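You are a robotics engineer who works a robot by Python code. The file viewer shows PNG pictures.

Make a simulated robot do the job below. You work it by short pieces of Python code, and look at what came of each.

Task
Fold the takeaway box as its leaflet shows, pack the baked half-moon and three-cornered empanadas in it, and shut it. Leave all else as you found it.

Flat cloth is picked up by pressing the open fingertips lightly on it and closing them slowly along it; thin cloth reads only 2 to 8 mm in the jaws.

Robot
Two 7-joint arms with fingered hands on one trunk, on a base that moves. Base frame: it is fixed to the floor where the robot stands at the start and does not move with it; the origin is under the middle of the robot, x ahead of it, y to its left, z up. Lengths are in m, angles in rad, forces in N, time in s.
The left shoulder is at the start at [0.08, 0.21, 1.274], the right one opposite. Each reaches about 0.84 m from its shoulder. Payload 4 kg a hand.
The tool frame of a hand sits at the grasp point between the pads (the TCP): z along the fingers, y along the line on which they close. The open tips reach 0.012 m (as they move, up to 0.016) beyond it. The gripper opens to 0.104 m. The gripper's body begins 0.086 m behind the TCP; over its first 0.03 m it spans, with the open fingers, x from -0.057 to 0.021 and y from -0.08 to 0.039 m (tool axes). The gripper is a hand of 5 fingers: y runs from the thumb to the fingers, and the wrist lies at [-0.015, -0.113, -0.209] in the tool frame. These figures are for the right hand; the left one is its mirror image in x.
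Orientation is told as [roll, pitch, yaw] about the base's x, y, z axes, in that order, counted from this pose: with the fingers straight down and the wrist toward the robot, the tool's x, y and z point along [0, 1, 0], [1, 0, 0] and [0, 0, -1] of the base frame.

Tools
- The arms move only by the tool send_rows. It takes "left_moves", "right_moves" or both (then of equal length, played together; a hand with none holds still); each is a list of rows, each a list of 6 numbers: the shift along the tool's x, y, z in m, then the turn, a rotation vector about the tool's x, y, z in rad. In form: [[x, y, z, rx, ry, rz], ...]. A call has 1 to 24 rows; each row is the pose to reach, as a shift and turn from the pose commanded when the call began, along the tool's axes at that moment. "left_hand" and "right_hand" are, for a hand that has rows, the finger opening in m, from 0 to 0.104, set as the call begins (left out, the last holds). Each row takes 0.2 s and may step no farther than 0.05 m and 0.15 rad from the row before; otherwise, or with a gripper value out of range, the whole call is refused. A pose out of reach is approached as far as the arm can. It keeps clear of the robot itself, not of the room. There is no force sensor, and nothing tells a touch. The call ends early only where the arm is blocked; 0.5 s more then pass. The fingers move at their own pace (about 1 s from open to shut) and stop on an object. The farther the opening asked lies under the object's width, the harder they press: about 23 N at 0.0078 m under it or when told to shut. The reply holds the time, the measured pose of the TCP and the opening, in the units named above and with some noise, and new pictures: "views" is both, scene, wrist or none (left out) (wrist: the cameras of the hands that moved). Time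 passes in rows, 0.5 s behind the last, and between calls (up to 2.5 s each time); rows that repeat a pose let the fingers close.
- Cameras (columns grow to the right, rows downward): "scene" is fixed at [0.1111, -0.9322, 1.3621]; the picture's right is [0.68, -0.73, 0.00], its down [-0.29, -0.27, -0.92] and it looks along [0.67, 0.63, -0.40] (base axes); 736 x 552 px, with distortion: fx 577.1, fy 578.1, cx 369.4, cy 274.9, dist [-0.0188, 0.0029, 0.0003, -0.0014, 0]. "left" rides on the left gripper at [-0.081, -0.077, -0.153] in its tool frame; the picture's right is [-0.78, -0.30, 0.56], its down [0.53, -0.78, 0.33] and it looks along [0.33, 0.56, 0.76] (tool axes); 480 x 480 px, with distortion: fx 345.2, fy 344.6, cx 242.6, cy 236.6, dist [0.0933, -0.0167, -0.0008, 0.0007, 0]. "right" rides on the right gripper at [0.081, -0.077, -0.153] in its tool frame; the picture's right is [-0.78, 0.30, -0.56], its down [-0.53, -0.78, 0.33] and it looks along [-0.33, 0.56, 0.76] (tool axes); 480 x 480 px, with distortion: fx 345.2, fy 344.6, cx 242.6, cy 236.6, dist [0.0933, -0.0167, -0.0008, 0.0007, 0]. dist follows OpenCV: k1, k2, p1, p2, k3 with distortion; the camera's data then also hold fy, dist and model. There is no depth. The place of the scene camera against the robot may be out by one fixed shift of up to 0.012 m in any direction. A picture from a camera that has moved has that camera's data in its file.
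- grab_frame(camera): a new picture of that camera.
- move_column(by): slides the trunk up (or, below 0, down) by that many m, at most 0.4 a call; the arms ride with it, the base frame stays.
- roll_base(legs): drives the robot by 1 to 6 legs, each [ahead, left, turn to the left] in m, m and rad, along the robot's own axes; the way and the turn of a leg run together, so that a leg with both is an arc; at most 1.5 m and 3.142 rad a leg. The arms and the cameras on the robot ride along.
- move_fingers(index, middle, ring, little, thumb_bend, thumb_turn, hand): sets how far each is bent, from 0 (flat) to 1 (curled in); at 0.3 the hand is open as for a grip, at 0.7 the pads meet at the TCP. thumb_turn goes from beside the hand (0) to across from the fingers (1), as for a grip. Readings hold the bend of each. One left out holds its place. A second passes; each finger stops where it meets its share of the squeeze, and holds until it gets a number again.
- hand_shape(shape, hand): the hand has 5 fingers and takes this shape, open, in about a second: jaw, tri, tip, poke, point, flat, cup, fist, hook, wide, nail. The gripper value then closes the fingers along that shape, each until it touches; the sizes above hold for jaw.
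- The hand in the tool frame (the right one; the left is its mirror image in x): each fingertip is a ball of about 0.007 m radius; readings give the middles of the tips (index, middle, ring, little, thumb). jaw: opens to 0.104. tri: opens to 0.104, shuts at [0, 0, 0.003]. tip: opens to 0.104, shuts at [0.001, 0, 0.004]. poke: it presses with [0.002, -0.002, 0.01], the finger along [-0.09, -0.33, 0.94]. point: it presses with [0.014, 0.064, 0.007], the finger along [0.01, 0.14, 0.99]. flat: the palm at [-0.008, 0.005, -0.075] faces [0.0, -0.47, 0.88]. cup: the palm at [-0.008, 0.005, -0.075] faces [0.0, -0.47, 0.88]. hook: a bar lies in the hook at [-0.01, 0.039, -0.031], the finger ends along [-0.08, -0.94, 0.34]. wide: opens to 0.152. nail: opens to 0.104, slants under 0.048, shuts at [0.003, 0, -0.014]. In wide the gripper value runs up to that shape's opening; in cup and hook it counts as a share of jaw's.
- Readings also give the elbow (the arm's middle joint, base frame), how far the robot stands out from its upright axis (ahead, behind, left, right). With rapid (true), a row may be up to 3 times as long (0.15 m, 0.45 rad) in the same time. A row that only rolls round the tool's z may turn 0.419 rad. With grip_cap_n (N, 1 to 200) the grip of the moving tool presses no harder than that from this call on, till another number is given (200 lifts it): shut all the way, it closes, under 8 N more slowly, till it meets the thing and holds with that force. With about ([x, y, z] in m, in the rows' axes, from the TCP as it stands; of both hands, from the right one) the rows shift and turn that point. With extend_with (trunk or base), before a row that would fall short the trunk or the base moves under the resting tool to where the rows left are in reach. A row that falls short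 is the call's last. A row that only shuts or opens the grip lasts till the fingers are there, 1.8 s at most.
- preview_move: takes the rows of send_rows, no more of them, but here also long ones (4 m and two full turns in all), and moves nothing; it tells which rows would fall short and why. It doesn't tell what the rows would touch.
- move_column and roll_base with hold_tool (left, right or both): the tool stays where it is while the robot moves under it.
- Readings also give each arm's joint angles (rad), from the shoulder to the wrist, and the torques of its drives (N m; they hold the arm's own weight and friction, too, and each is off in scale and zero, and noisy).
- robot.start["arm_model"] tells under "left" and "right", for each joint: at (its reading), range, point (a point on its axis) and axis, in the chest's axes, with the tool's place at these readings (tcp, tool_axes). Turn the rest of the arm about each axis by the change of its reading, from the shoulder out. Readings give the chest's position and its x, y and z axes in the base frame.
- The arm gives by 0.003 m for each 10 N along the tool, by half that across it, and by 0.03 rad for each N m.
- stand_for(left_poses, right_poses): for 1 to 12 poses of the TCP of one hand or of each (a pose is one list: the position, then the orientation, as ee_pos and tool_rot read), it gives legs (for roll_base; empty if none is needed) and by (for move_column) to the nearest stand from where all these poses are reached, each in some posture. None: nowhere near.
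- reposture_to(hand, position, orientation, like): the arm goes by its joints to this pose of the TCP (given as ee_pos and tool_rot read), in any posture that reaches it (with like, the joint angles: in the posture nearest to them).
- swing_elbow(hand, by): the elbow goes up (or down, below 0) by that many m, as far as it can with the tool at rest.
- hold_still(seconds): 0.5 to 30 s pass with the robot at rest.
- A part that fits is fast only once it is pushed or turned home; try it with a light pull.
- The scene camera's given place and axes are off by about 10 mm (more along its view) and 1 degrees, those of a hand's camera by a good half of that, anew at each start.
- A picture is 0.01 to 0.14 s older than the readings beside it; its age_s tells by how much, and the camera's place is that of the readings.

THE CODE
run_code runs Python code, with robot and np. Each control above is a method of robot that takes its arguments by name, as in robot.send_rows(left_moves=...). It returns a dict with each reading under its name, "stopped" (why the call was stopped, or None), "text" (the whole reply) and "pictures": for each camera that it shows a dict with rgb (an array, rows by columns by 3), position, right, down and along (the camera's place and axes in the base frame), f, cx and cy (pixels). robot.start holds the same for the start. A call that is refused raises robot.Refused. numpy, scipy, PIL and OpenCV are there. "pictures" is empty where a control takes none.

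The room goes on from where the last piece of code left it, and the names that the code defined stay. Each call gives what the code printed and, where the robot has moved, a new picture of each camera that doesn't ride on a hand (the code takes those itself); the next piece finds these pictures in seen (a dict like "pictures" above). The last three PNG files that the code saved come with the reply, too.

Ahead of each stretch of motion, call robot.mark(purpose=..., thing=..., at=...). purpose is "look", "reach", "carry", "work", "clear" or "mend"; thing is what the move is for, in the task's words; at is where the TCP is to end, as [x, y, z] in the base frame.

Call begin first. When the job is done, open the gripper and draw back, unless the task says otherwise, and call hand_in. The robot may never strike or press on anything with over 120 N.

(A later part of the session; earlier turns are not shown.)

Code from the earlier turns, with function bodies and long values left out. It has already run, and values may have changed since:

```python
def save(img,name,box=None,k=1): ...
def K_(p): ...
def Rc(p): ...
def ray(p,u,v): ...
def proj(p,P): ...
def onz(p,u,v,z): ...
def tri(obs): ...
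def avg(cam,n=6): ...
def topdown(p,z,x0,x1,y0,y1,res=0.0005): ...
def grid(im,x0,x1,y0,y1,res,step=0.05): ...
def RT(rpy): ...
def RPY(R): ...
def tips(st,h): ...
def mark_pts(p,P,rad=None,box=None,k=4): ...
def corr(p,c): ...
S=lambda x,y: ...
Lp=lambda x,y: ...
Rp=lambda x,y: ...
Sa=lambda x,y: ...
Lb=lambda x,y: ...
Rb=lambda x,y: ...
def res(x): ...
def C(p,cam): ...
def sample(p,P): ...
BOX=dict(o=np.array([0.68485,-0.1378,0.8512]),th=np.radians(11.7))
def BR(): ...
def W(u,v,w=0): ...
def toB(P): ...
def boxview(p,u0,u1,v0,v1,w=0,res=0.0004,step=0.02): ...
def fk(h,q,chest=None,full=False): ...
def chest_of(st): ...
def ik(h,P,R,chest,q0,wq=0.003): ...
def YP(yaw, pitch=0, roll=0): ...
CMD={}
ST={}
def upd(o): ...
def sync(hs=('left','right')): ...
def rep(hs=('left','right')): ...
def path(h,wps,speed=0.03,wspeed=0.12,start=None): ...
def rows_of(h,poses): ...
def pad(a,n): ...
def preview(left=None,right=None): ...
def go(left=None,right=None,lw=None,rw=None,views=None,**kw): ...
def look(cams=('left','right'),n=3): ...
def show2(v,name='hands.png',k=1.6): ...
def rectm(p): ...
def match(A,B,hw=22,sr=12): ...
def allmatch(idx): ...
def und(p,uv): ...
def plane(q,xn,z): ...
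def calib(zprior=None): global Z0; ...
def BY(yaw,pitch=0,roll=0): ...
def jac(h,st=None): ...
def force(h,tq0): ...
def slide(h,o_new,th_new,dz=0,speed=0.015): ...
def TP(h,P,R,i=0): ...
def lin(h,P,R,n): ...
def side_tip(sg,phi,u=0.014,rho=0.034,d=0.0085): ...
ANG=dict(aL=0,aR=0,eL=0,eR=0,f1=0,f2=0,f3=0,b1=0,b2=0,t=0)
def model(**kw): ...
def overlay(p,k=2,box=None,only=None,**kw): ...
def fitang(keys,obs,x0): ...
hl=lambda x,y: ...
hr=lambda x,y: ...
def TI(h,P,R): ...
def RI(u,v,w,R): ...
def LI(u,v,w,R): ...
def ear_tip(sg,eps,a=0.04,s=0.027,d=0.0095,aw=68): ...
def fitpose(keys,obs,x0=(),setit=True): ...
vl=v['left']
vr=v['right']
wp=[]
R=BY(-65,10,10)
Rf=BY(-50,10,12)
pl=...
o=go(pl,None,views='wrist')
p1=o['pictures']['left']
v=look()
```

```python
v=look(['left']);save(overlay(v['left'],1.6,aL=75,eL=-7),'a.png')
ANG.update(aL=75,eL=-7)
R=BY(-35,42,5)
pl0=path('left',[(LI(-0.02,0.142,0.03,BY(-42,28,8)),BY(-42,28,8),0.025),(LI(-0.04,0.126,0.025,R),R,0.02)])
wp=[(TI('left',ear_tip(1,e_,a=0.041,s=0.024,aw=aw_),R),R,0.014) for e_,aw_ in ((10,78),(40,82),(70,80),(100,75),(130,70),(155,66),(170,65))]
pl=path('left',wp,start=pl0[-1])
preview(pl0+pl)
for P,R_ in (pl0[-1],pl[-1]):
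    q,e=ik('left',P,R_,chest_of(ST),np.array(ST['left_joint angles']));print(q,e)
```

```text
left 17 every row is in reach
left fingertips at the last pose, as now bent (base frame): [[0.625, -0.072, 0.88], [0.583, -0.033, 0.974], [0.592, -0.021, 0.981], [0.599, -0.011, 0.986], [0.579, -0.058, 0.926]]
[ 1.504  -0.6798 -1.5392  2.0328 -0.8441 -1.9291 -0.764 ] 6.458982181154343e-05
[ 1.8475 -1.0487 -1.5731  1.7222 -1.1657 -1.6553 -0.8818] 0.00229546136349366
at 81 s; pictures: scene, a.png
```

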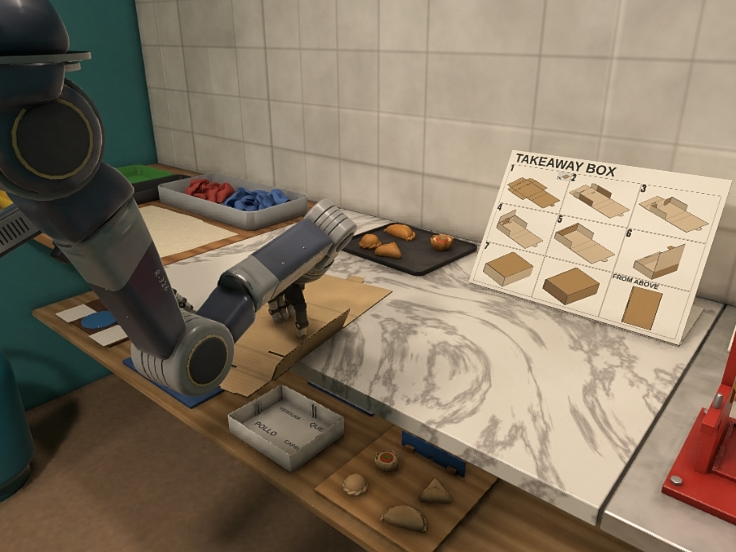

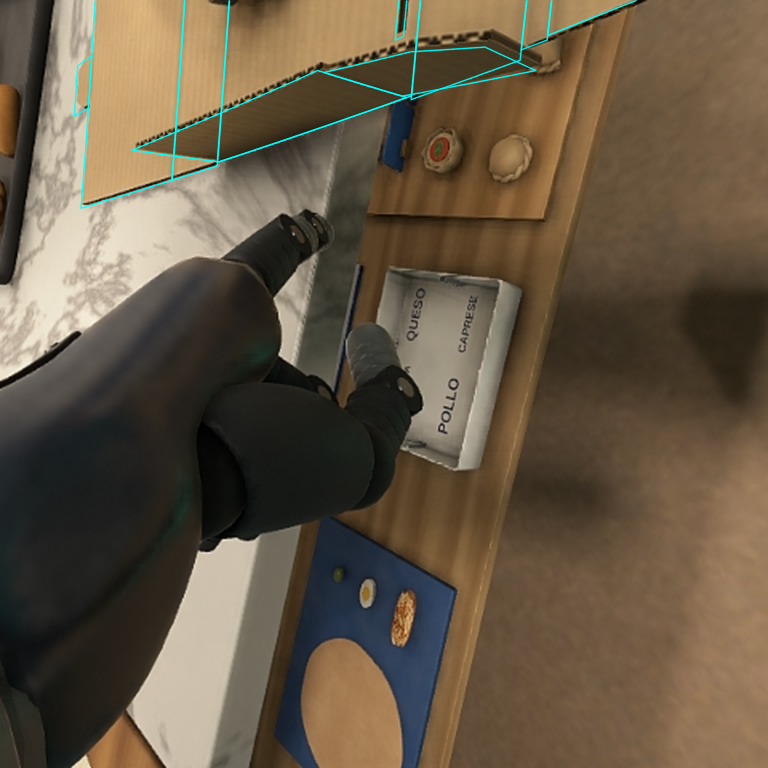

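```python
ANG.update(eL=-4)
R=BY(-12,22,5)
pl0=path('left',[(LI(-0.02,0.142,0.028,BY(-30,16,8)),BY(-30,16,8),0.025),(LI(-0.04,0.124,0.024,R),R,0.02)])
wp=[(TI('left',ear_tip(1,e_,a=0.041,s=0.023,aw=aw_),R),R,0.014) for e_,aw_ in ((10,78),(40,82),(70,80),(100,75),(130,70),(155,67),(168,66))]
pl=path('left',wp,start=pl0[-1])
for P,R_ in (pl0[-1],pl[-1]):
    q,e=ik('left',P,R_,chest_of(ST),np.array(ST['left_joint angles']));print(q,e)
robot.mark(purpose='reach',thing='ear of the takeaway box',at=list(pl0[-1][0]))
robot.mark(purpose='work',thing='ear of the takeaway box',at=list(pl[-1][0]))
o=go(pl0+pl,None);rep();print(toB(tips(ST,'left'))[0],ST['left_fingertips'][0])
v=look();save(np.hstack([overlay(v['left'],1.6,aL=68,eL=160),overlay(v['right'],1.6,aL=68,eL=160)]),'b.png')
```

```text
[ 0.1933 -0.3489 -0.7418  2.2174 -0.4222 -1.7298  0.327 ] 4.042126570219787e-05
[-0.1625  0.0722 -0.4058  1.9809 -0.177  -1.8576  0.4518] 3.260948057196566e-05
left pos [ 0.5276 -0.0597  0.8924] box [-0.0547  0.1249  0.0405] err mm [-0.4  0.8 -0.4] rot err [-0.004 -0.002  0.001] w 0.0514 
   bend [0.0, 1.0, 1.0, 1.0, 0.98, 0.87] q [0.496, 0.134, -1.117, 1.991, -0.091, -1.871, 0.545] tq [-0.14, 3.05, 0.77, 4.67, -0.49, 0.27, 0.02]
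right pos [ 0.699  -0.1717  0.8651] box [ 0.0903 -0.0196  0.0132] err mm [ 2.   2.9 12.1] rot err [-0.001 -0.007 -0.011] w 0.0646 
   bend [0.47, 0.47, 0.47, 0.47, 0.43, 1.0] q [-0.12, 0.494, -0.045, 1.262, 0.628, -1.525, -1.21] tq [-0.04, 4.38, 0.37, 0.36, -1.59, -0.11, -0.39]
[0.0386 0.0889 0.027 ] [-0.0137, 0.0967, -0.0255]
at 85 s; pictures: scene, b.png
```

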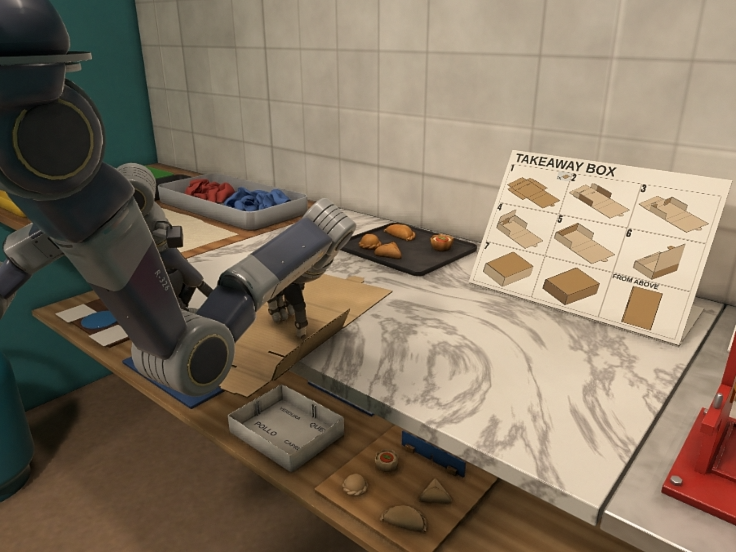

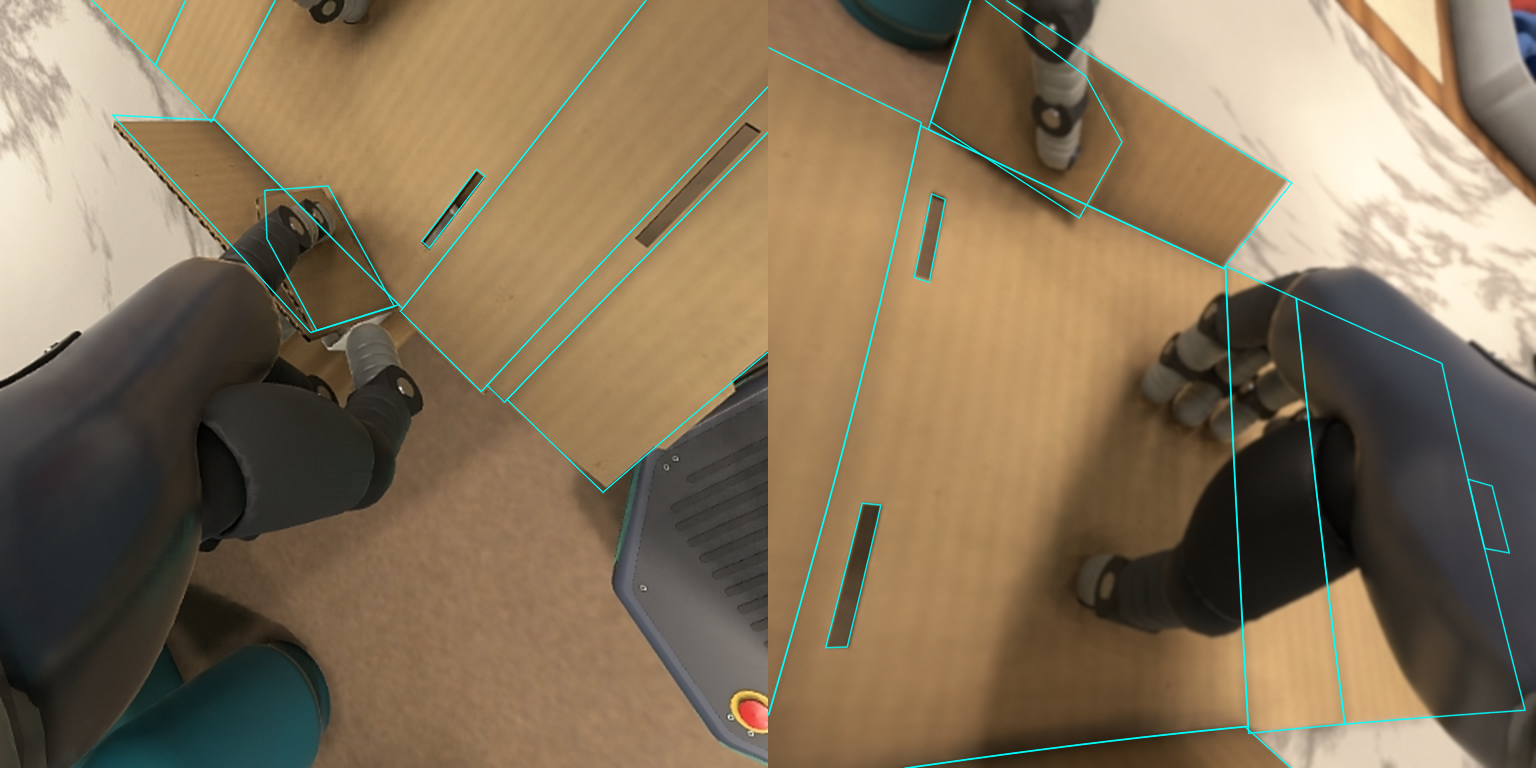

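```python
wp=[(TI('left',ear_tip(1,e_,a=0.043,s=0.024,aw=aw_),R),R,0.018) for e_,aw_ in ((130,70),(95,74),(62,75))]+[(LI(-0.035,0.07,0.075,R),R,0.025)]
pl=path('left',wp)
robot.mark(purpose='clear',thing='ear of the takeaway box',at=list(pl[-1][0]))
o=go(pl,None)
v=look();save(np.hstack([overlay(v['left'],1.6,aL=75,eL=80),overlay(v['right'],1.6,aL=75,eL=80)]),'b.png')
```

```text
at 89 s; pictures: scene, b.png
```

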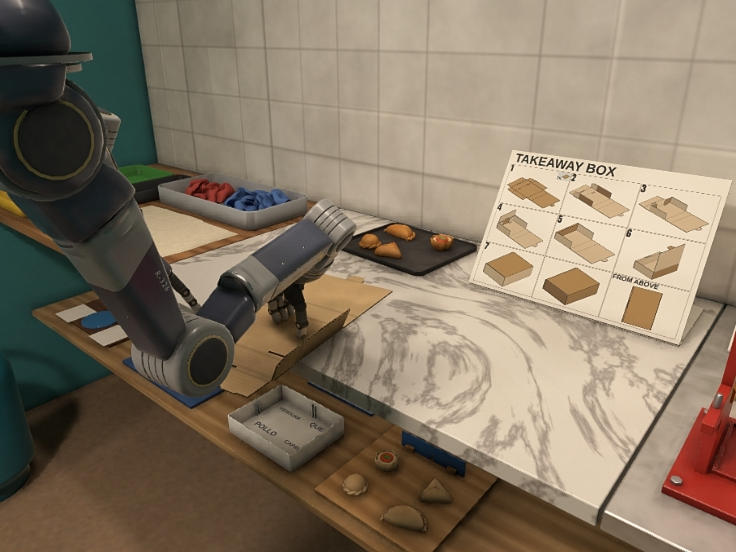

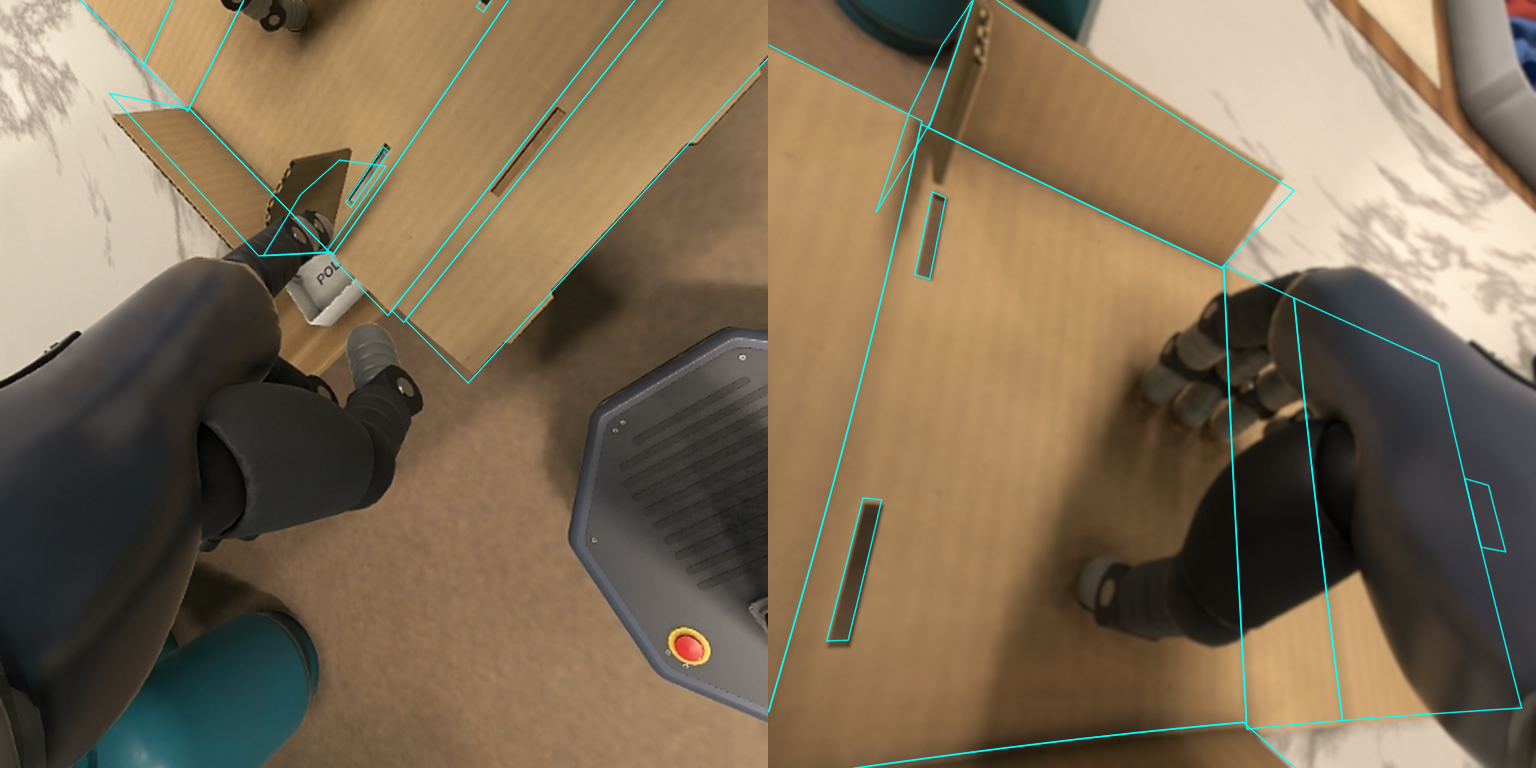

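```python
vl=v['left'];vr=v['right']
fitang(['aL','eL'],[(vl,'wallL',2,hl(113,117)),(vr,'wallL',2,hr(1283,178)),(vl,'earL',4,hl(351,149)),(vl,'earL',3,hl(294,159)),(vr,'earL',4,hr(938,184))],[65,95])
sv=look(['scene']);save(np.hstack([overlay(sv['scene'],6,(200,290,380,410),only=['wallR','earR'])]),'c.png')
v2=look();save(np.hstack([overlay(v2['left'],4,(50,40,260,200),aL=63,eL=97,only=['wallL','earL']),overlay(v2['right'],4,(80,0,340,160),aL=63,eL=97,only=['wallL','earL'])]),'a.png')
```

```text
{'aL': np.float64(60.5), 'eL': np.float64(91.6)} [-3.1 -1.   0.3 -1.2 -1.6  1.8 -1.6  1.9 -0.9  2.3]
at 89 s; pictures: c.png, a.png
```

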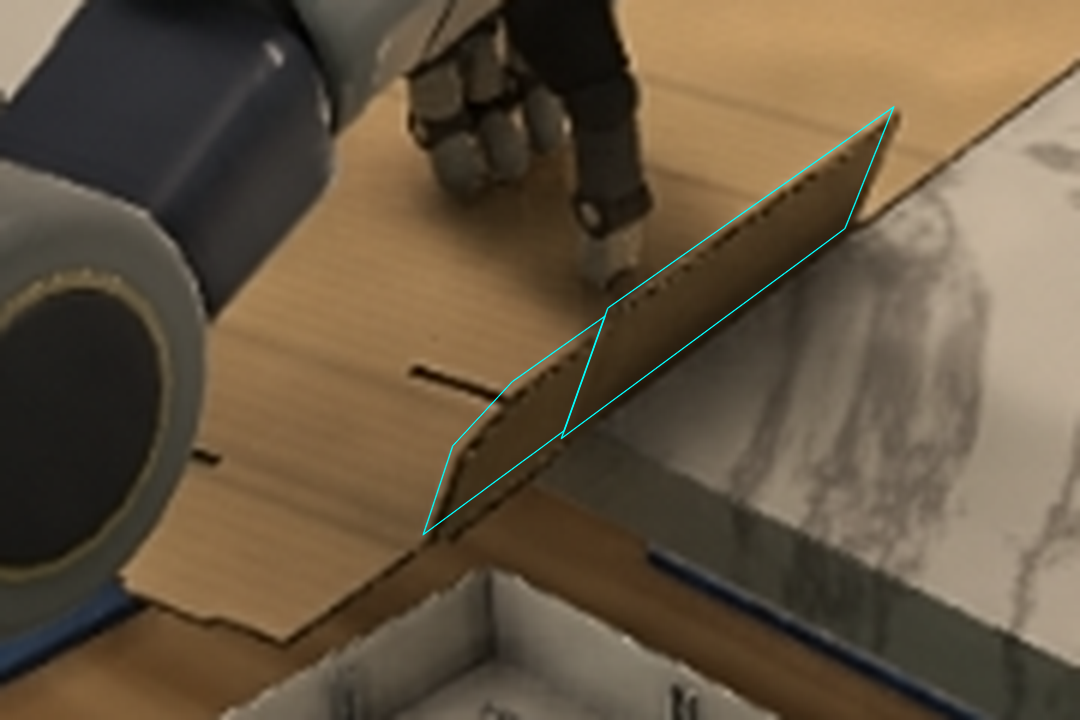

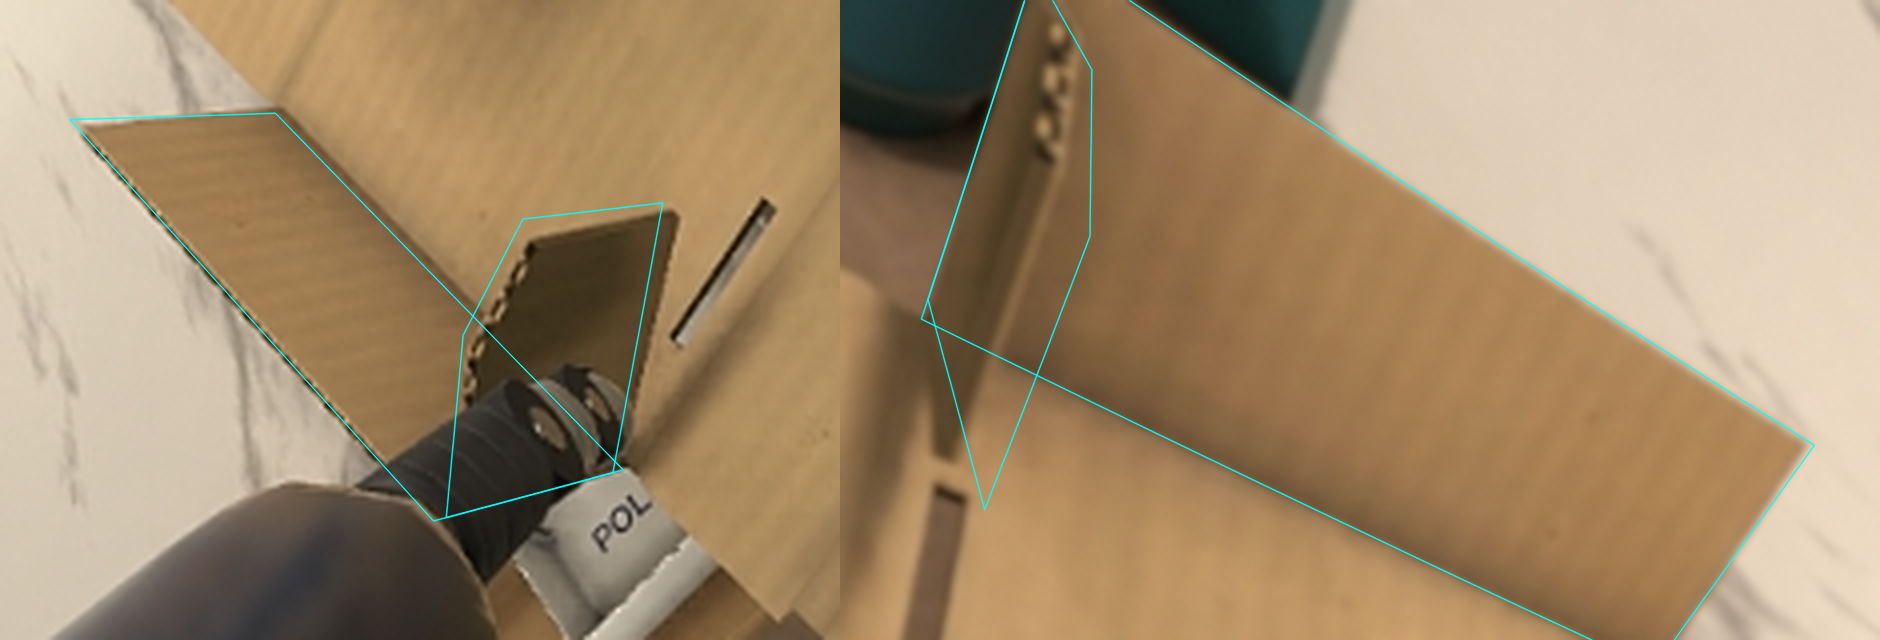

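```python
ANG.update(aL=60.5,eL=91.6)
from scipy.optimize import fsolve,brentq
def law_inv(M): return M/3.85 if M<97.3 else M-72
def flap(F,c=0.031,lim0=90,lim1=88):
    th=np.zeros(3)
    for _ in range(200):
        t2=np.radians(th[2]);t12=np.radians(th[1]+th[2])
        M=F*np.array([c+0.0095*np.cos(t2)+0.049*np.cos(t12),c+0.0095*np.cos(t2),c])
        new=np.array([law_inv(m) for m in M]);new[0]=min(new[0],lim0) if th[1]+th[2]<45 else lim0;new[1]=min(new[1],lim1)
        th=0.7*th+0.3*new
    return th
def flap_pt(th,c=0.031,d=0.0095):
    a=np.cumsum(np.radians(th));e=lambda a:np.array([-np.cos(a),np.sin(a)])
    p=0.049*e(a[0])+0.0095*e(a[1])+c*e(a[2]);n=np.array([-np.sin(a[2]),-np.cos(a[2])]);return p+d*n
for F in(0,500,1000,1300,1600,1900,2200,2600,3000,3400,3800,4200,4600,5000,5300):
    th=flap(F);print(F,th.round(0),th.sum().round(0),flap_pt(th))
def pv(h,P,R):
    return robot.preview_move(**{h+'_moves':rows_of(h,[(P,R)])})['text'].split('\n')[0]
for yaw,pt in((0,-15),(15,-15),(0,-30),(20,-30)):
    R=BY(yaw,pt);P=W(-0.093,-0.03,-0.025)-R@np.array([-0.011,0.084,-0.013])
    P2=P+[0.08,0,0]
    q,e=ik('right',P,R,chest_of(ST),np.array([0.1,-0.3,0.1,2.0,0.3,-1.3,-0.3]))
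    print(yaw,pt,P,q.round(2),round(e,3),fk('right',q,chest_of(ST),True)[2][5][0])
    pl_=path('right',[(W(0,-0.15,0.15),BY(40),0.1),(W(-0.18,-0.1,0.1),R,0.1),(P,R,0.1)]);preview(right=pl_)
```

```text
0 [0. 0. 0.] 0.0 [-0.0895 -0.0095]
500 [12.  5.  4.] 21.0 [-0.0895  0.0147]
1000 [23. 10.  8.] 41.0 [-0.0828  0.0372]
1300 [39. 14. 10.] 63.0 [-0.0668  0.0613]
1600 [61. 17. 13.] 90.0 [-0.0356  0.083 ]
1900 [80. 20. 15.] 116.0 [-0.0016  0.0897]
2200 [90. 23. 18.] 131.0 [0.0167 0.0875]
2600 [90. 32. 21.] 143.0 [0.0238 0.0835]
3000 [90. 47. 24.] 161.0 [0.0332 0.0745]
3400 [90. 60. 33.] 184.0 [0.0398 0.0611]
3800 [90. 71. 46.] 207.0 [0.0409 0.0466]
4200 [90. 79. 58.] 227.0 [0.0373 0.0344]
4600 [90. 85. 71.] 246.0 [0.0309 0.0255]
5000 [90. 88. 83.] 261.0 [0.0237 0.0202]
5300 [90. 88. 92.] 270.0 [0.0188 0.0183]
0 -15 [ 0.4433 -0.2242  0.7926] [ 0.18 -0.96 -0.3   1.9   0.13 -0.08 -0.45] 0.0 [ 0.286  -0.2723  0.9653]
right 33 right hand would fall short: row 12, 13, 14, 15, 16 (row 12: the arm would meet the robot's body; short by 0.019 m and 0.052 rad; another posture of the arm reaches the last pose; with extend_with the robot looks for a place from which the rows are in reach)
right fingertips at the last pose, as now bent (base frame): [[0.478, -0.208, 0.8], [0.481, -0.225, 0.8], [0.484, -0.241, 0.804], [0.486, -0.257, 0.816], [0.408, -0.229, 0.782]]
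15 -15 [ 0.4472 -0.2443  0.7926] [-0.35 -0.87 -0.03  1.93  0.35 -0.17 -0.42] 0.0 [ 0.3078 -0.3314  0.9653]
right 28 right hand would fall short: row 11 (row 11: the arm would meet the robot's body; short by 0.019 m and 0.052 rad; another posture of the arm reaches the last pose; with extend_with the robot looks for a place from which the rows are in reach)
right fingertips at the last pose, as now bent (base frame): [[0.477, -0.22, 0.8], [0.485, -0.235, 0.8], [0.492, -0.249, 0.804], [0.497, -0.265, 0.816], [0.415, -0.258, 0.781]]
0 -30 [ 0.4546 -0.2219  0.7736] [-0.02 -0.86 -0.26  1.63  0.17  0.39 -0.34] 0.0 [ 0.259  -0.2779  0.8981]
right 37 every row is in reach
right fingertips at the last pose, as now bent (base frame): [[0.487, -0.206, 0.79], [0.49, -0.223, 0.79], [0.492, -0.239, 0.794], [0.49, -0.256, 0.805], [0.424, -0.226, 0.754]]
20 -30 [ 0.4595 -0.2446  0.7736] [-0.67 -0.83  0.07  1.66  0.14  0.34 -0.06] 0.0 [ 0.2949 -0.3642  0.8981]
right 31 every row is in reach
right fingertips at the last pose, as now bent (base frame): [[0.485, -0.219, 0.79], [0.494, -0.234, 0.79], [0.502, -0.248, 0.794], [0.506, -0.264, 0.805], [0.433, -0.258, 0.754]]
at 89 s; pictures: scene
```

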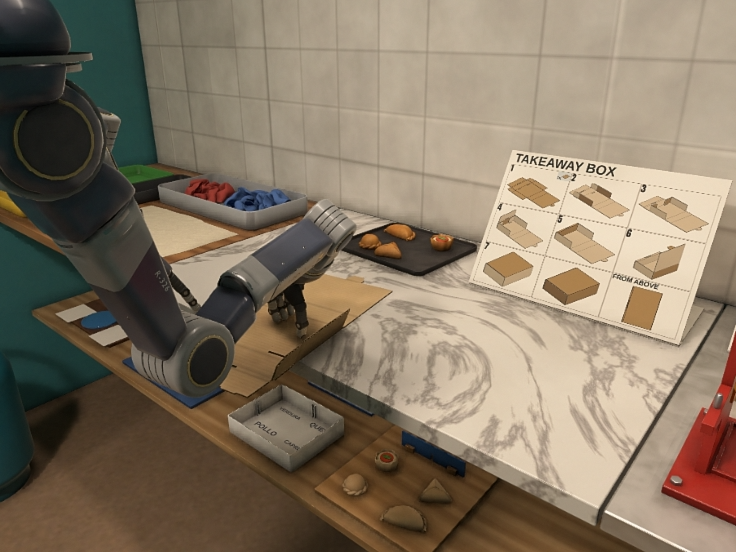

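```python
MID=np.array([-0.011,0.0588,0.0043]);TH=np.array([-0.0003,-0.0587,0.0021])
def RM(u,v,w,R,f=MID): return W(u,v,w)-R@f
Re=BY(10,-30)
seq=[(RM(-0.04,-0.13,0.06,Re,TH),Re,0.15),(RM(0.03,-0.08,0.024,Re,TH),Re,0.15),(RM(-0.03,-0.08,0.03,Re,TH),Re,0.15),(RM(-0.06,-0.11,0.09,BY(15,-35)),BY(15,-35),0.15),(RM(-0.095,-0.135,0.02,BY(15,-42)),BY(15,-42),0.15),(RM(-0.093,-0.125,-0.03,BY(10,-45)),BY(10,-45),0.15),(RM(-0.093,-0.045,-0.03,BY(5,-45)),BY(5,-45),0.15),(RM(-0.067,-0.04,0.061,BY(0,-42)),BY(0,-42),0.15),(RM(0,-0.04,0.09,BY(0,-30)),BY(0,-30),0.15),(RM(0.04,-0.04,0.06,BY(0,-10)),BY(0,-10),0.15),(W(0.005,-0.03,0.02),BY(0,0),0.15)]
print(robot.preview_move(right_moves=rows_of('right',[(P,R) for P,R,_ in seq]))['text'])
Rh=BY(-85,12)
print(robot.preview_move(left_moves=rows_of('left',[(W(0.1,0.08,0.1),Rh),(W(0.105,0.078,0.02),Rh)]))['text'])
```

```text
right hand would fall short: row 11 (row 11: joint 5, 7 at its end (1 is at the shoulder); short by 0.011 m and 0.052 rad; another posture of the arm reaches the last pose; with extend_with the robot looks for a place from which the rows are in reach)
right fingertips at the last pose, as now bent (base frame): [[0.652, -0.184, 0.87], [0.656, -0.2, 0.87], [0.66, -0.216, 0.874], [0.664, -0.231, 0.886], [0.58, -0.205, 0.871]]
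every row is in reach
left fingertips at the last pose, as now bent (base frame): [[0.71, -0.172, 0.876], [0.704, -0.075, 0.929], [0.718, -0.07, 0.935], [0.729, -0.066, 0.94], [0.686, -0.112, 0.892]]
at 89 s; pictures: scene
```

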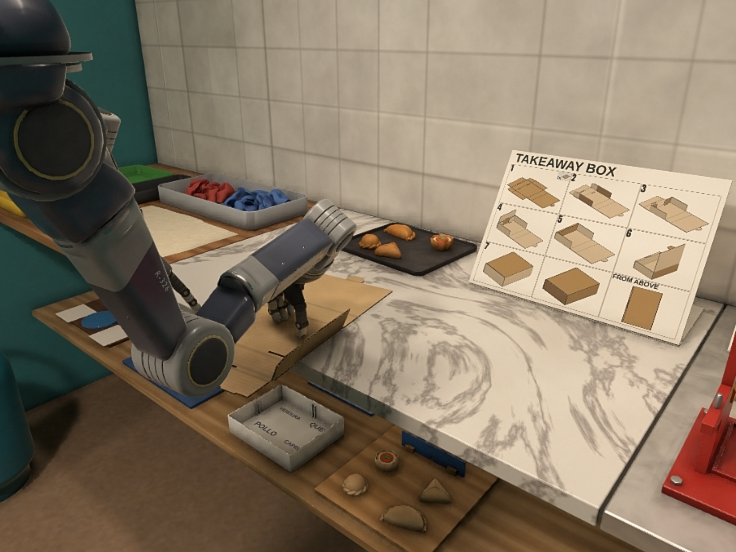

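```python
Rh=BY(-85,12)
pr=path('right',[(CMD['right'][0]+[0,0,0.03],None,0.02),(W(0.07,-0.06,0.095),BY(55,-8),0.035),(W(0.03,-0.125,0.11),BY(15,-20),0.035)],wspeed=0.14)
pl=path('left',[(W(-0.02,0.15,0.11),BY(-45,15),0.03),(W(0.1,0.08,0.10),Rh,0.035)],wspeed=0.14)
robot.mark(purpose='reach',thing='takeaway box',at=list(pl[-1][0]))
o=go(pl,pr)
o=upd(robot.hand_shape(shape='jaw',hand='left'))
o=upd(robot.hand_shape(shape='wide',hand='right'))
o=upd(robot.roll_base(legs=[[-0.1,0,0]],hold_tool='both'));rep();sync();print(ST['robot x, y, heading'],ST['right_fingertips'],ST['left_fingertips'])
v=look();save(np.hstack([overlay(v['left'],1.6),overlay(v['right'],1.6)]),'b.png')
```

```text
left pos [ 0.6858 -0.0716  0.9536] box [0.0977 0.0811 0.1017] err mm [-2.4  0.6  1.7] rot err [-0.006  0.004  0.002] w 0.097 
   bend [0.3, 0.3, 0.3, 0.34, 0.33, 0.97] q [0.351, 1.408, -1.653, 0.979, 1.777, -1.07, -0.735] tq [0.24, 15.44, 4.8, 0.49, 0.29, 0.6, 0.04]
right pos [ 0.6594 -0.2862  0.9628] box [ 0.0282 -0.1237  0.1109] err mm [-2.   0.9  0.9] rot err [0.004 0.001 0.002] w 0.1512 
   bend [0.14, 0.16, 0.13, 0.0, 0.0, 1.0] q [-0.024, 0.262, 0.143, 1.735, 0.503, -1.143, -0.593] tq [-0.48, 8.27, 0.75, 7.06, 0.73, 1.17, -0.03]
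[0.1018, -0.1375, 0.001] [[0.0056, 0.0822, -0.0137], [-0.011, 0.0828, -0.0131], [-0.0281, 0.0828, -0.017], [-0.0459, 0.0774, -0.038], [0.0005, -0.083, -0.015]] [[-0.0061, 0.0588, 0.0034], [0.0109, 0.0592, 0.0036], [0.028, 0.059, 0.0001], [0.0423, 0.0536, -0.0166], [0.0, -0.0589, 0.002]]
at 101 s; pictures: scene, b.png
```

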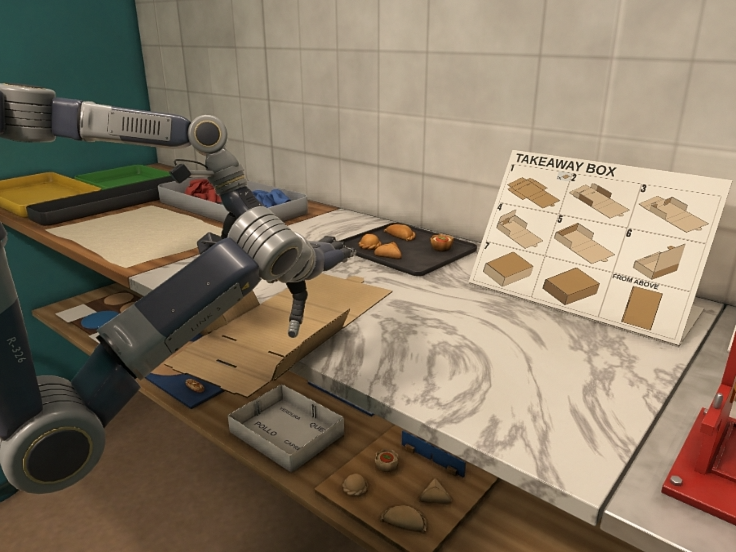

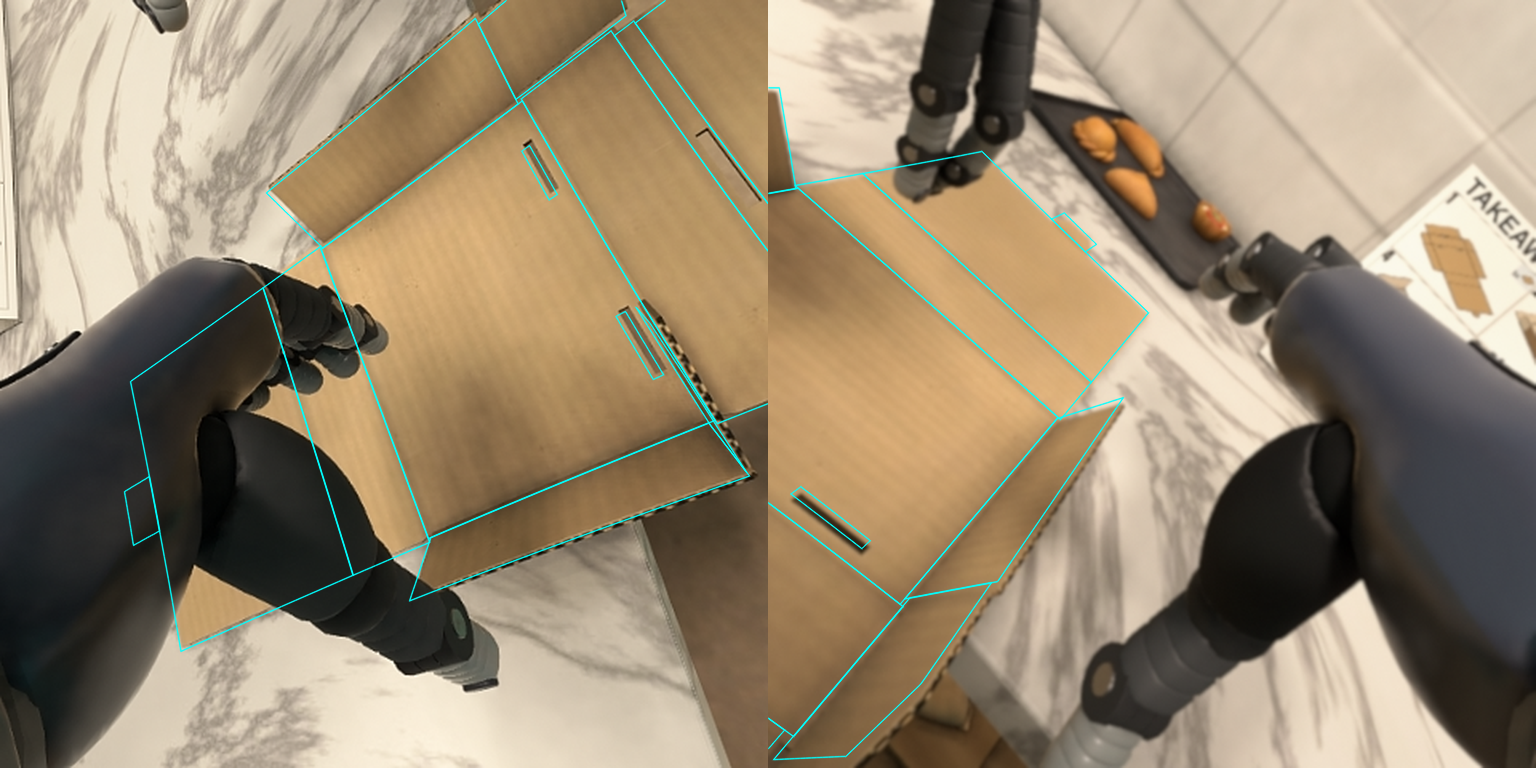

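```python
BOX['o']=W(-0.0007,-0.0007,0)
Rh=BY(-85,12)
LIX=np.array([-0.0061,0.0588,0.0034])
THW=np.array([0.0005,-0.083,-0.015]);MIDW=np.array([-0.011,0.0828,-0.0131])
hp=W(0.1,0.019,0.001)-Rh@LIX
pl=path('left',[(hp+[0,0,0.022],Rh,0.025),(hp,Rh,0.008)])
Re=BY(-3,-20)
pr=path('right',[(RM(-0.04,-0.138,0.06,Re,THW),Re,0.025),(RM(-0.04,-0.134,0.022,Re,THW),Re,0.02)])
preview(pl,pr)
tql=np.array(ST['left_joint torques'])
robot.mark(purpose='reach',thing='ear of the takeaway box',at=list(pr[-1][0]))
o=go(pl,pr);rep();print(toB(tips(ST,'left')),force('left',tql))
robot.mark(purpose='work',thing='side wall of the takeaway box',at=list(hp))
o=upd(robot.move_fingers(thumb_bend=0.5,hand='left'));rep(['left']);print(toB(tips(ST,'left')))
v=look();save(np.hstack([overlay(v['left'],1.6,aL=88),overlay(v['right'],1.6,aL=88)]),'b.png')
```

```text
left 6 every row is in reach
left fingertips at the last pose, as now bent (base frame): [[0.699, -0.133, 0.853], [0.715, -0.128, 0.853], [0.732, -0.124, 0.857], [0.745, -0.119, 0.874], [0.671, -0.021, 0.879]]
right 5 every row is in reach
right fingertips at the last pose, as now bent (base frame): [[0.746, -0.282, 0.93], [0.75, -0.299, 0.93], [0.751, -0.316, 0.934], [0.741, -0.336, 0.951], [0.594, -0.312, 0.875]]
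left pos [ 0.6898 -0.077   0.8748] box [0.1013 0.0757 0.0229] err mm [ 0.2 -0.4  6.4] rot err [-0.019 -0.014 -0.001] w 0.0951 
   bend [0.3, 0.32, 0.3, 0.33, 0.35, 0.98] q [0.281, 1.25, -1.663, 0.817, 1.745, -0.953, -0.864] tq [-1.11, 9.78, 1.77, 0.4, -0.28, 0.53, -0.01]
right pos [ 0.6747 -0.2991  0.8887] box [ 0.0413 -0.1387  0.0368] err mm [-1.7 -0.2  0.5] rot err [ 0.001 -0.002 -0.001] w 0.1512 
   bend [0.14, 0.16, 0.13, 0.0, 0.0, 1.0] q [-0.14, 0.154, 0.129, 1.583, 0.152, -0.75, -0.201] tq [-0.51, 8.65, 0.61, 7.16, 0.13, 1.51, -0.01]
[[0.1002 0.0182 0.0086]
 [0.1163 0.0222 0.0092]
 [0.1342 0.0203 0.0121]
 [0.1482 0.0233 0.031 ]
 [0.0973 0.1336 0.0328]] [-1.1148  2.3834 13.3482]
left pos [ 0.69   -0.0784  0.8745] box [0.1012 0.0742 0.0226] err mm [ 0.4 -1.8  6.1] rot err [-0.023 -0.014  0.   ] w 0.0695 
   bend [0.3, 0.27, 0.3, 0.34, 0.55, 0.98] q [0.283, 1.246, -1.662, 0.817, 1.745, -0.949, -0.867] tq [-1.63, 9.53, 1.09, 0.66, -0.35, 0.15, 0.05]
[[0.1002 0.0167 0.0085]
 [0.1187 0.0131 0.0079]
 [0.1342 0.0189 0.012 ]
 [0.1478 0.0224 0.029 ]
 [0.0951 0.0997 0.025 ]]
at 108 s; pictures: scene, b.png
```

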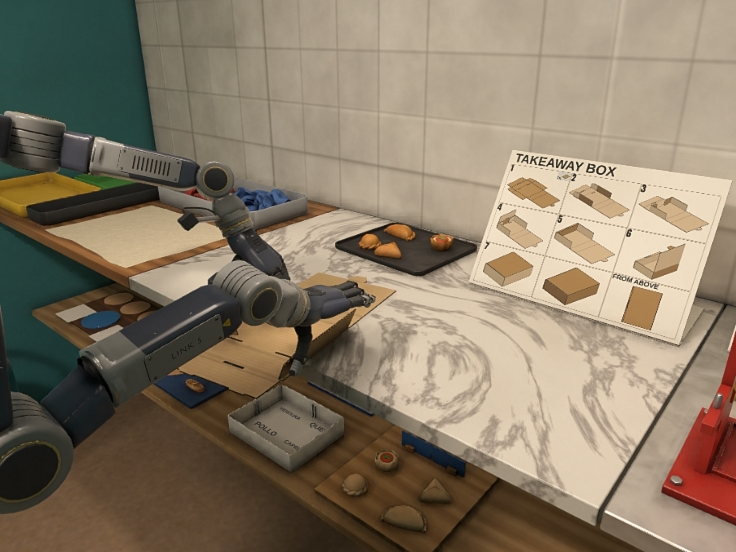

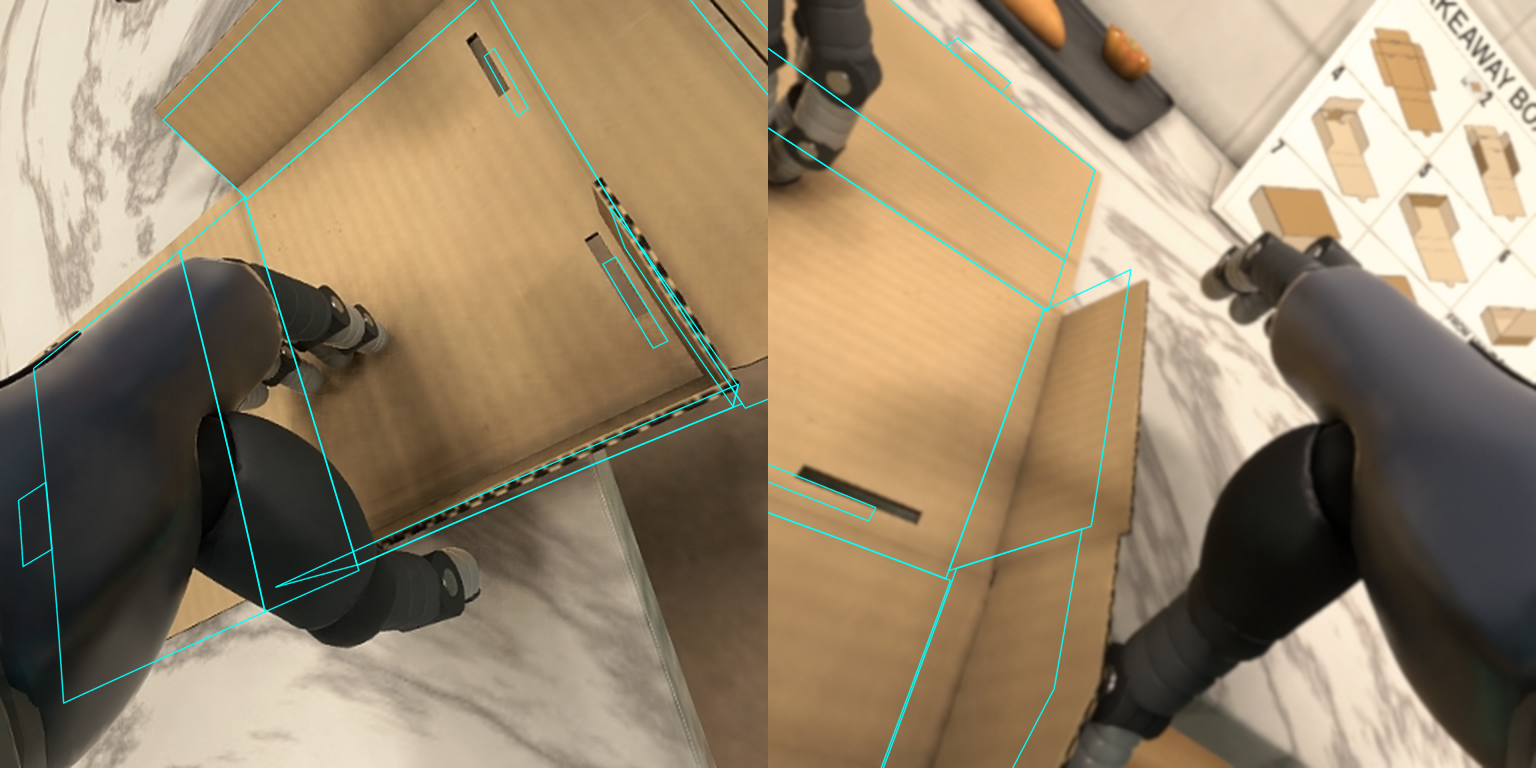

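```python
vl=v['left'];vr=v['right']
fitpose(['aL','eL','aR'],[(vl,'slot-1',1,hl(476,33)),(vl,'slot-1',2,hl(466,40)),(vl,'slot-1',3,hl(499,98)),(vl,'slot-1',0,hl(510,91)),(vl,'slot1',0,hl(598,232)),(vl,'slot1',3,hl(585,239)),(vl,'wallR',2,hl(154,109)),(vl,'wallL',1,hl(738,384)),(vl,'earL',4,hl(594,193)),(vr,'slot-1',1,hr(917,525)),(vr,'slot-1',3,hr(803,465)),(vr,'wallR',2,hr(1146,280)),(vr,'lid',2,hr(1102,174))],[82,90,68])
save(np.hstack([overlay(vl,1.6),overlay(vr,1.6)]),'b.png');print(toB(tips(ST,'left')),toB(tips(ST,'right')))
```

```text
o [ 0.6107 -0.1842  0.8519] th 12.96 {'aL': np.float64(72.5), 'eL': np.float64(90.6), 'aR': np.float64(67.0)} [-1.2 -0.3 -0.8  0.5 -0.7 -0.5 -1.3 -1.2 -2.5 -2.1 -2.  -1.6 -1.1 -0.   1.   0.4  4.9  7.4  0.4  1.9  0.2  1.9  1.9 -0.9 -0.1 -0.4]
[[0.0988 0.0279 0.0085]
 [0.1172 0.0239 0.0079]
 [0.1329 0.0294 0.012 ]
 [0.1466 0.0325 0.029 ]
 [0.0955 0.1109 0.025 ]] [[ 0.1094 -0.1264  0.0781]
 [ 0.109  -0.143   0.0777]
 [ 0.1062 -0.1588  0.0809]
 [ 0.0928 -0.1768  0.0992]
 [-0.0461 -0.1198  0.0225]]
at 108 s; pictures: b.png
```

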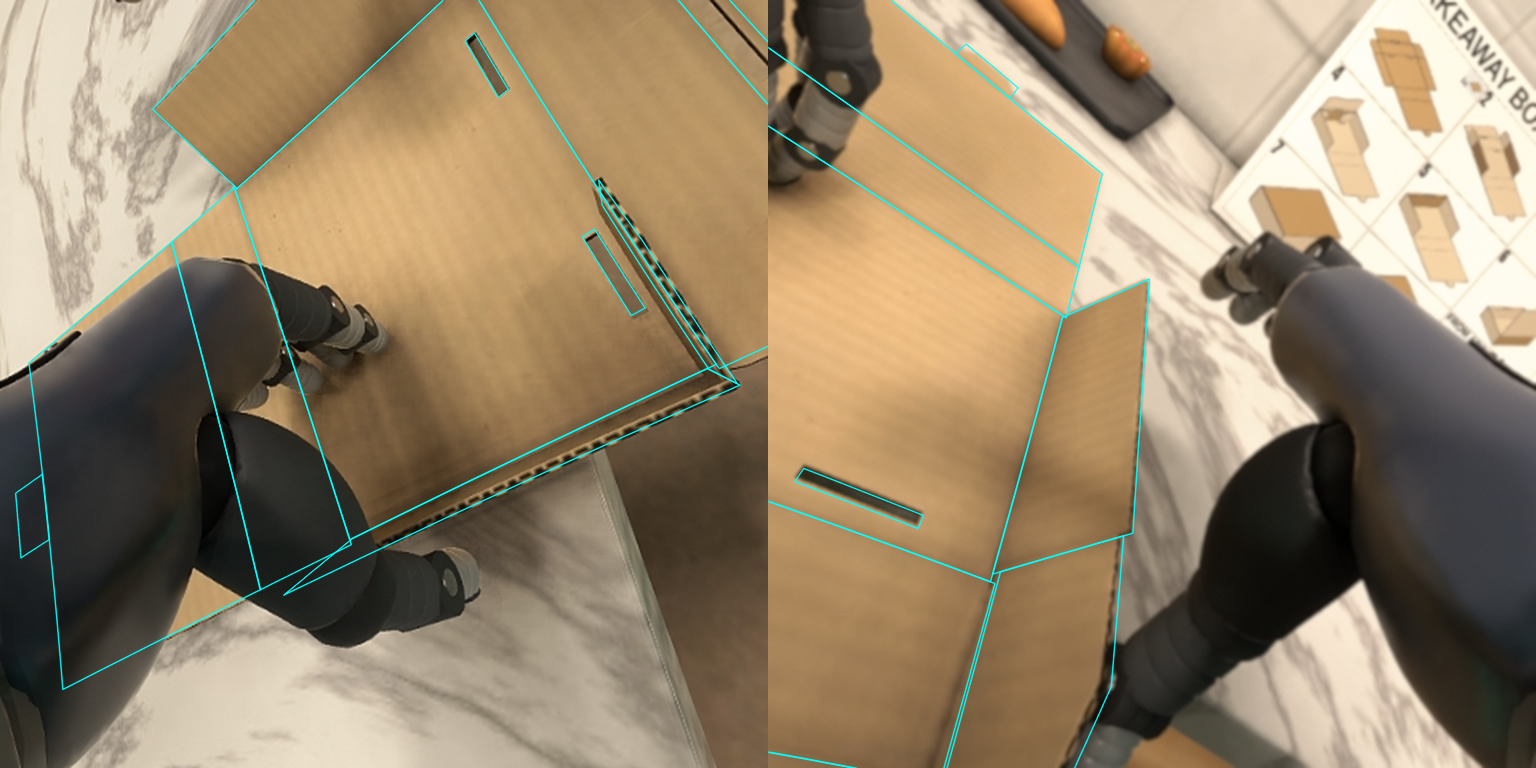

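```python
Re=BY(-3,-22)
wp=[(ear_tip(-1,e_,a=0.043,s=s_,d=0.011,aw=aw_)-Re@THW,Re,0.014) for e_,s_,aw_ in ((15,0.022,70),(40,0.018,72),(70,0.013,70),(100,0.011,68),(125,0.011,67),(150,0.011,65))]
pr=path('right',wp)
print(np.array([toB(P+R@THW) for P,R in pr]))
robot.mark(purpose='work',thing='ear of the takeaway box',at=list(pr[-1][0]))
o=go(None,pr);rep();print(toB(tips(ST,'right')))
v=look();save(np.hstack([overlay(v['left'],1.6,eR=150),overlay(v['right'],1.6,eR=150)]),'b.png')
```

```text
[[-0.0429 -0.1075  0.0211]
 [-0.04   -0.0945  0.0218]
 [-0.0369 -0.0814  0.0232]
 [-0.0281 -0.0703  0.0242]
 [-0.017  -0.0628  0.0254]
 [-0.0032 -0.059   0.0267]
 [ 0.0103 -0.0605  0.0266]
 [ 0.0233 -0.064   0.0258]
 [ 0.0342 -0.0725  0.0231]]
left pos [ 0.6898 -0.078   0.8745] box [0.1009 0.0858 0.0226] err mm [ 0.2 -1.4  6.1] rot err [-0.023 -0.014  0.   ] w 0.0784 
   bend [0.3, 0.27, 0.3, 0.34, 0.58, 0.97] q [0.284, 1.246, -1.663, 0.82, 1.744, -0.949, -0.866] tq [-1.18, 9.85, 1.32, 0.05, -0.38, 0.08, 0.02]
right pos [ 0.7426 -0.2336  0.8933] box [ 0.1175 -0.0777  0.0414] err mm [ 0.8 -0.2  1.2] rot err [-0.001 -0.002 -0.   ] w 0.1517 
   bend [0.14, 0.16, 0.13, 0.0, 0.0, 1.0] q [-0.229, 0.377, 0.068, 1.311, -0.014, -0.653, -0.014] tq [-0.38, 10.59, 0.73, 7.24, -0.03, 1.55, -0.07]
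[[ 0.1886 -0.0758  0.0851]
 [ 0.1886 -0.0924  0.0847]
 [ 0.186  -0.1082  0.0879]
 [ 0.1724 -0.1265  0.1058]
 [ 0.0344 -0.0738  0.0252]]
at 111 s; pictures: scene, b.png
```

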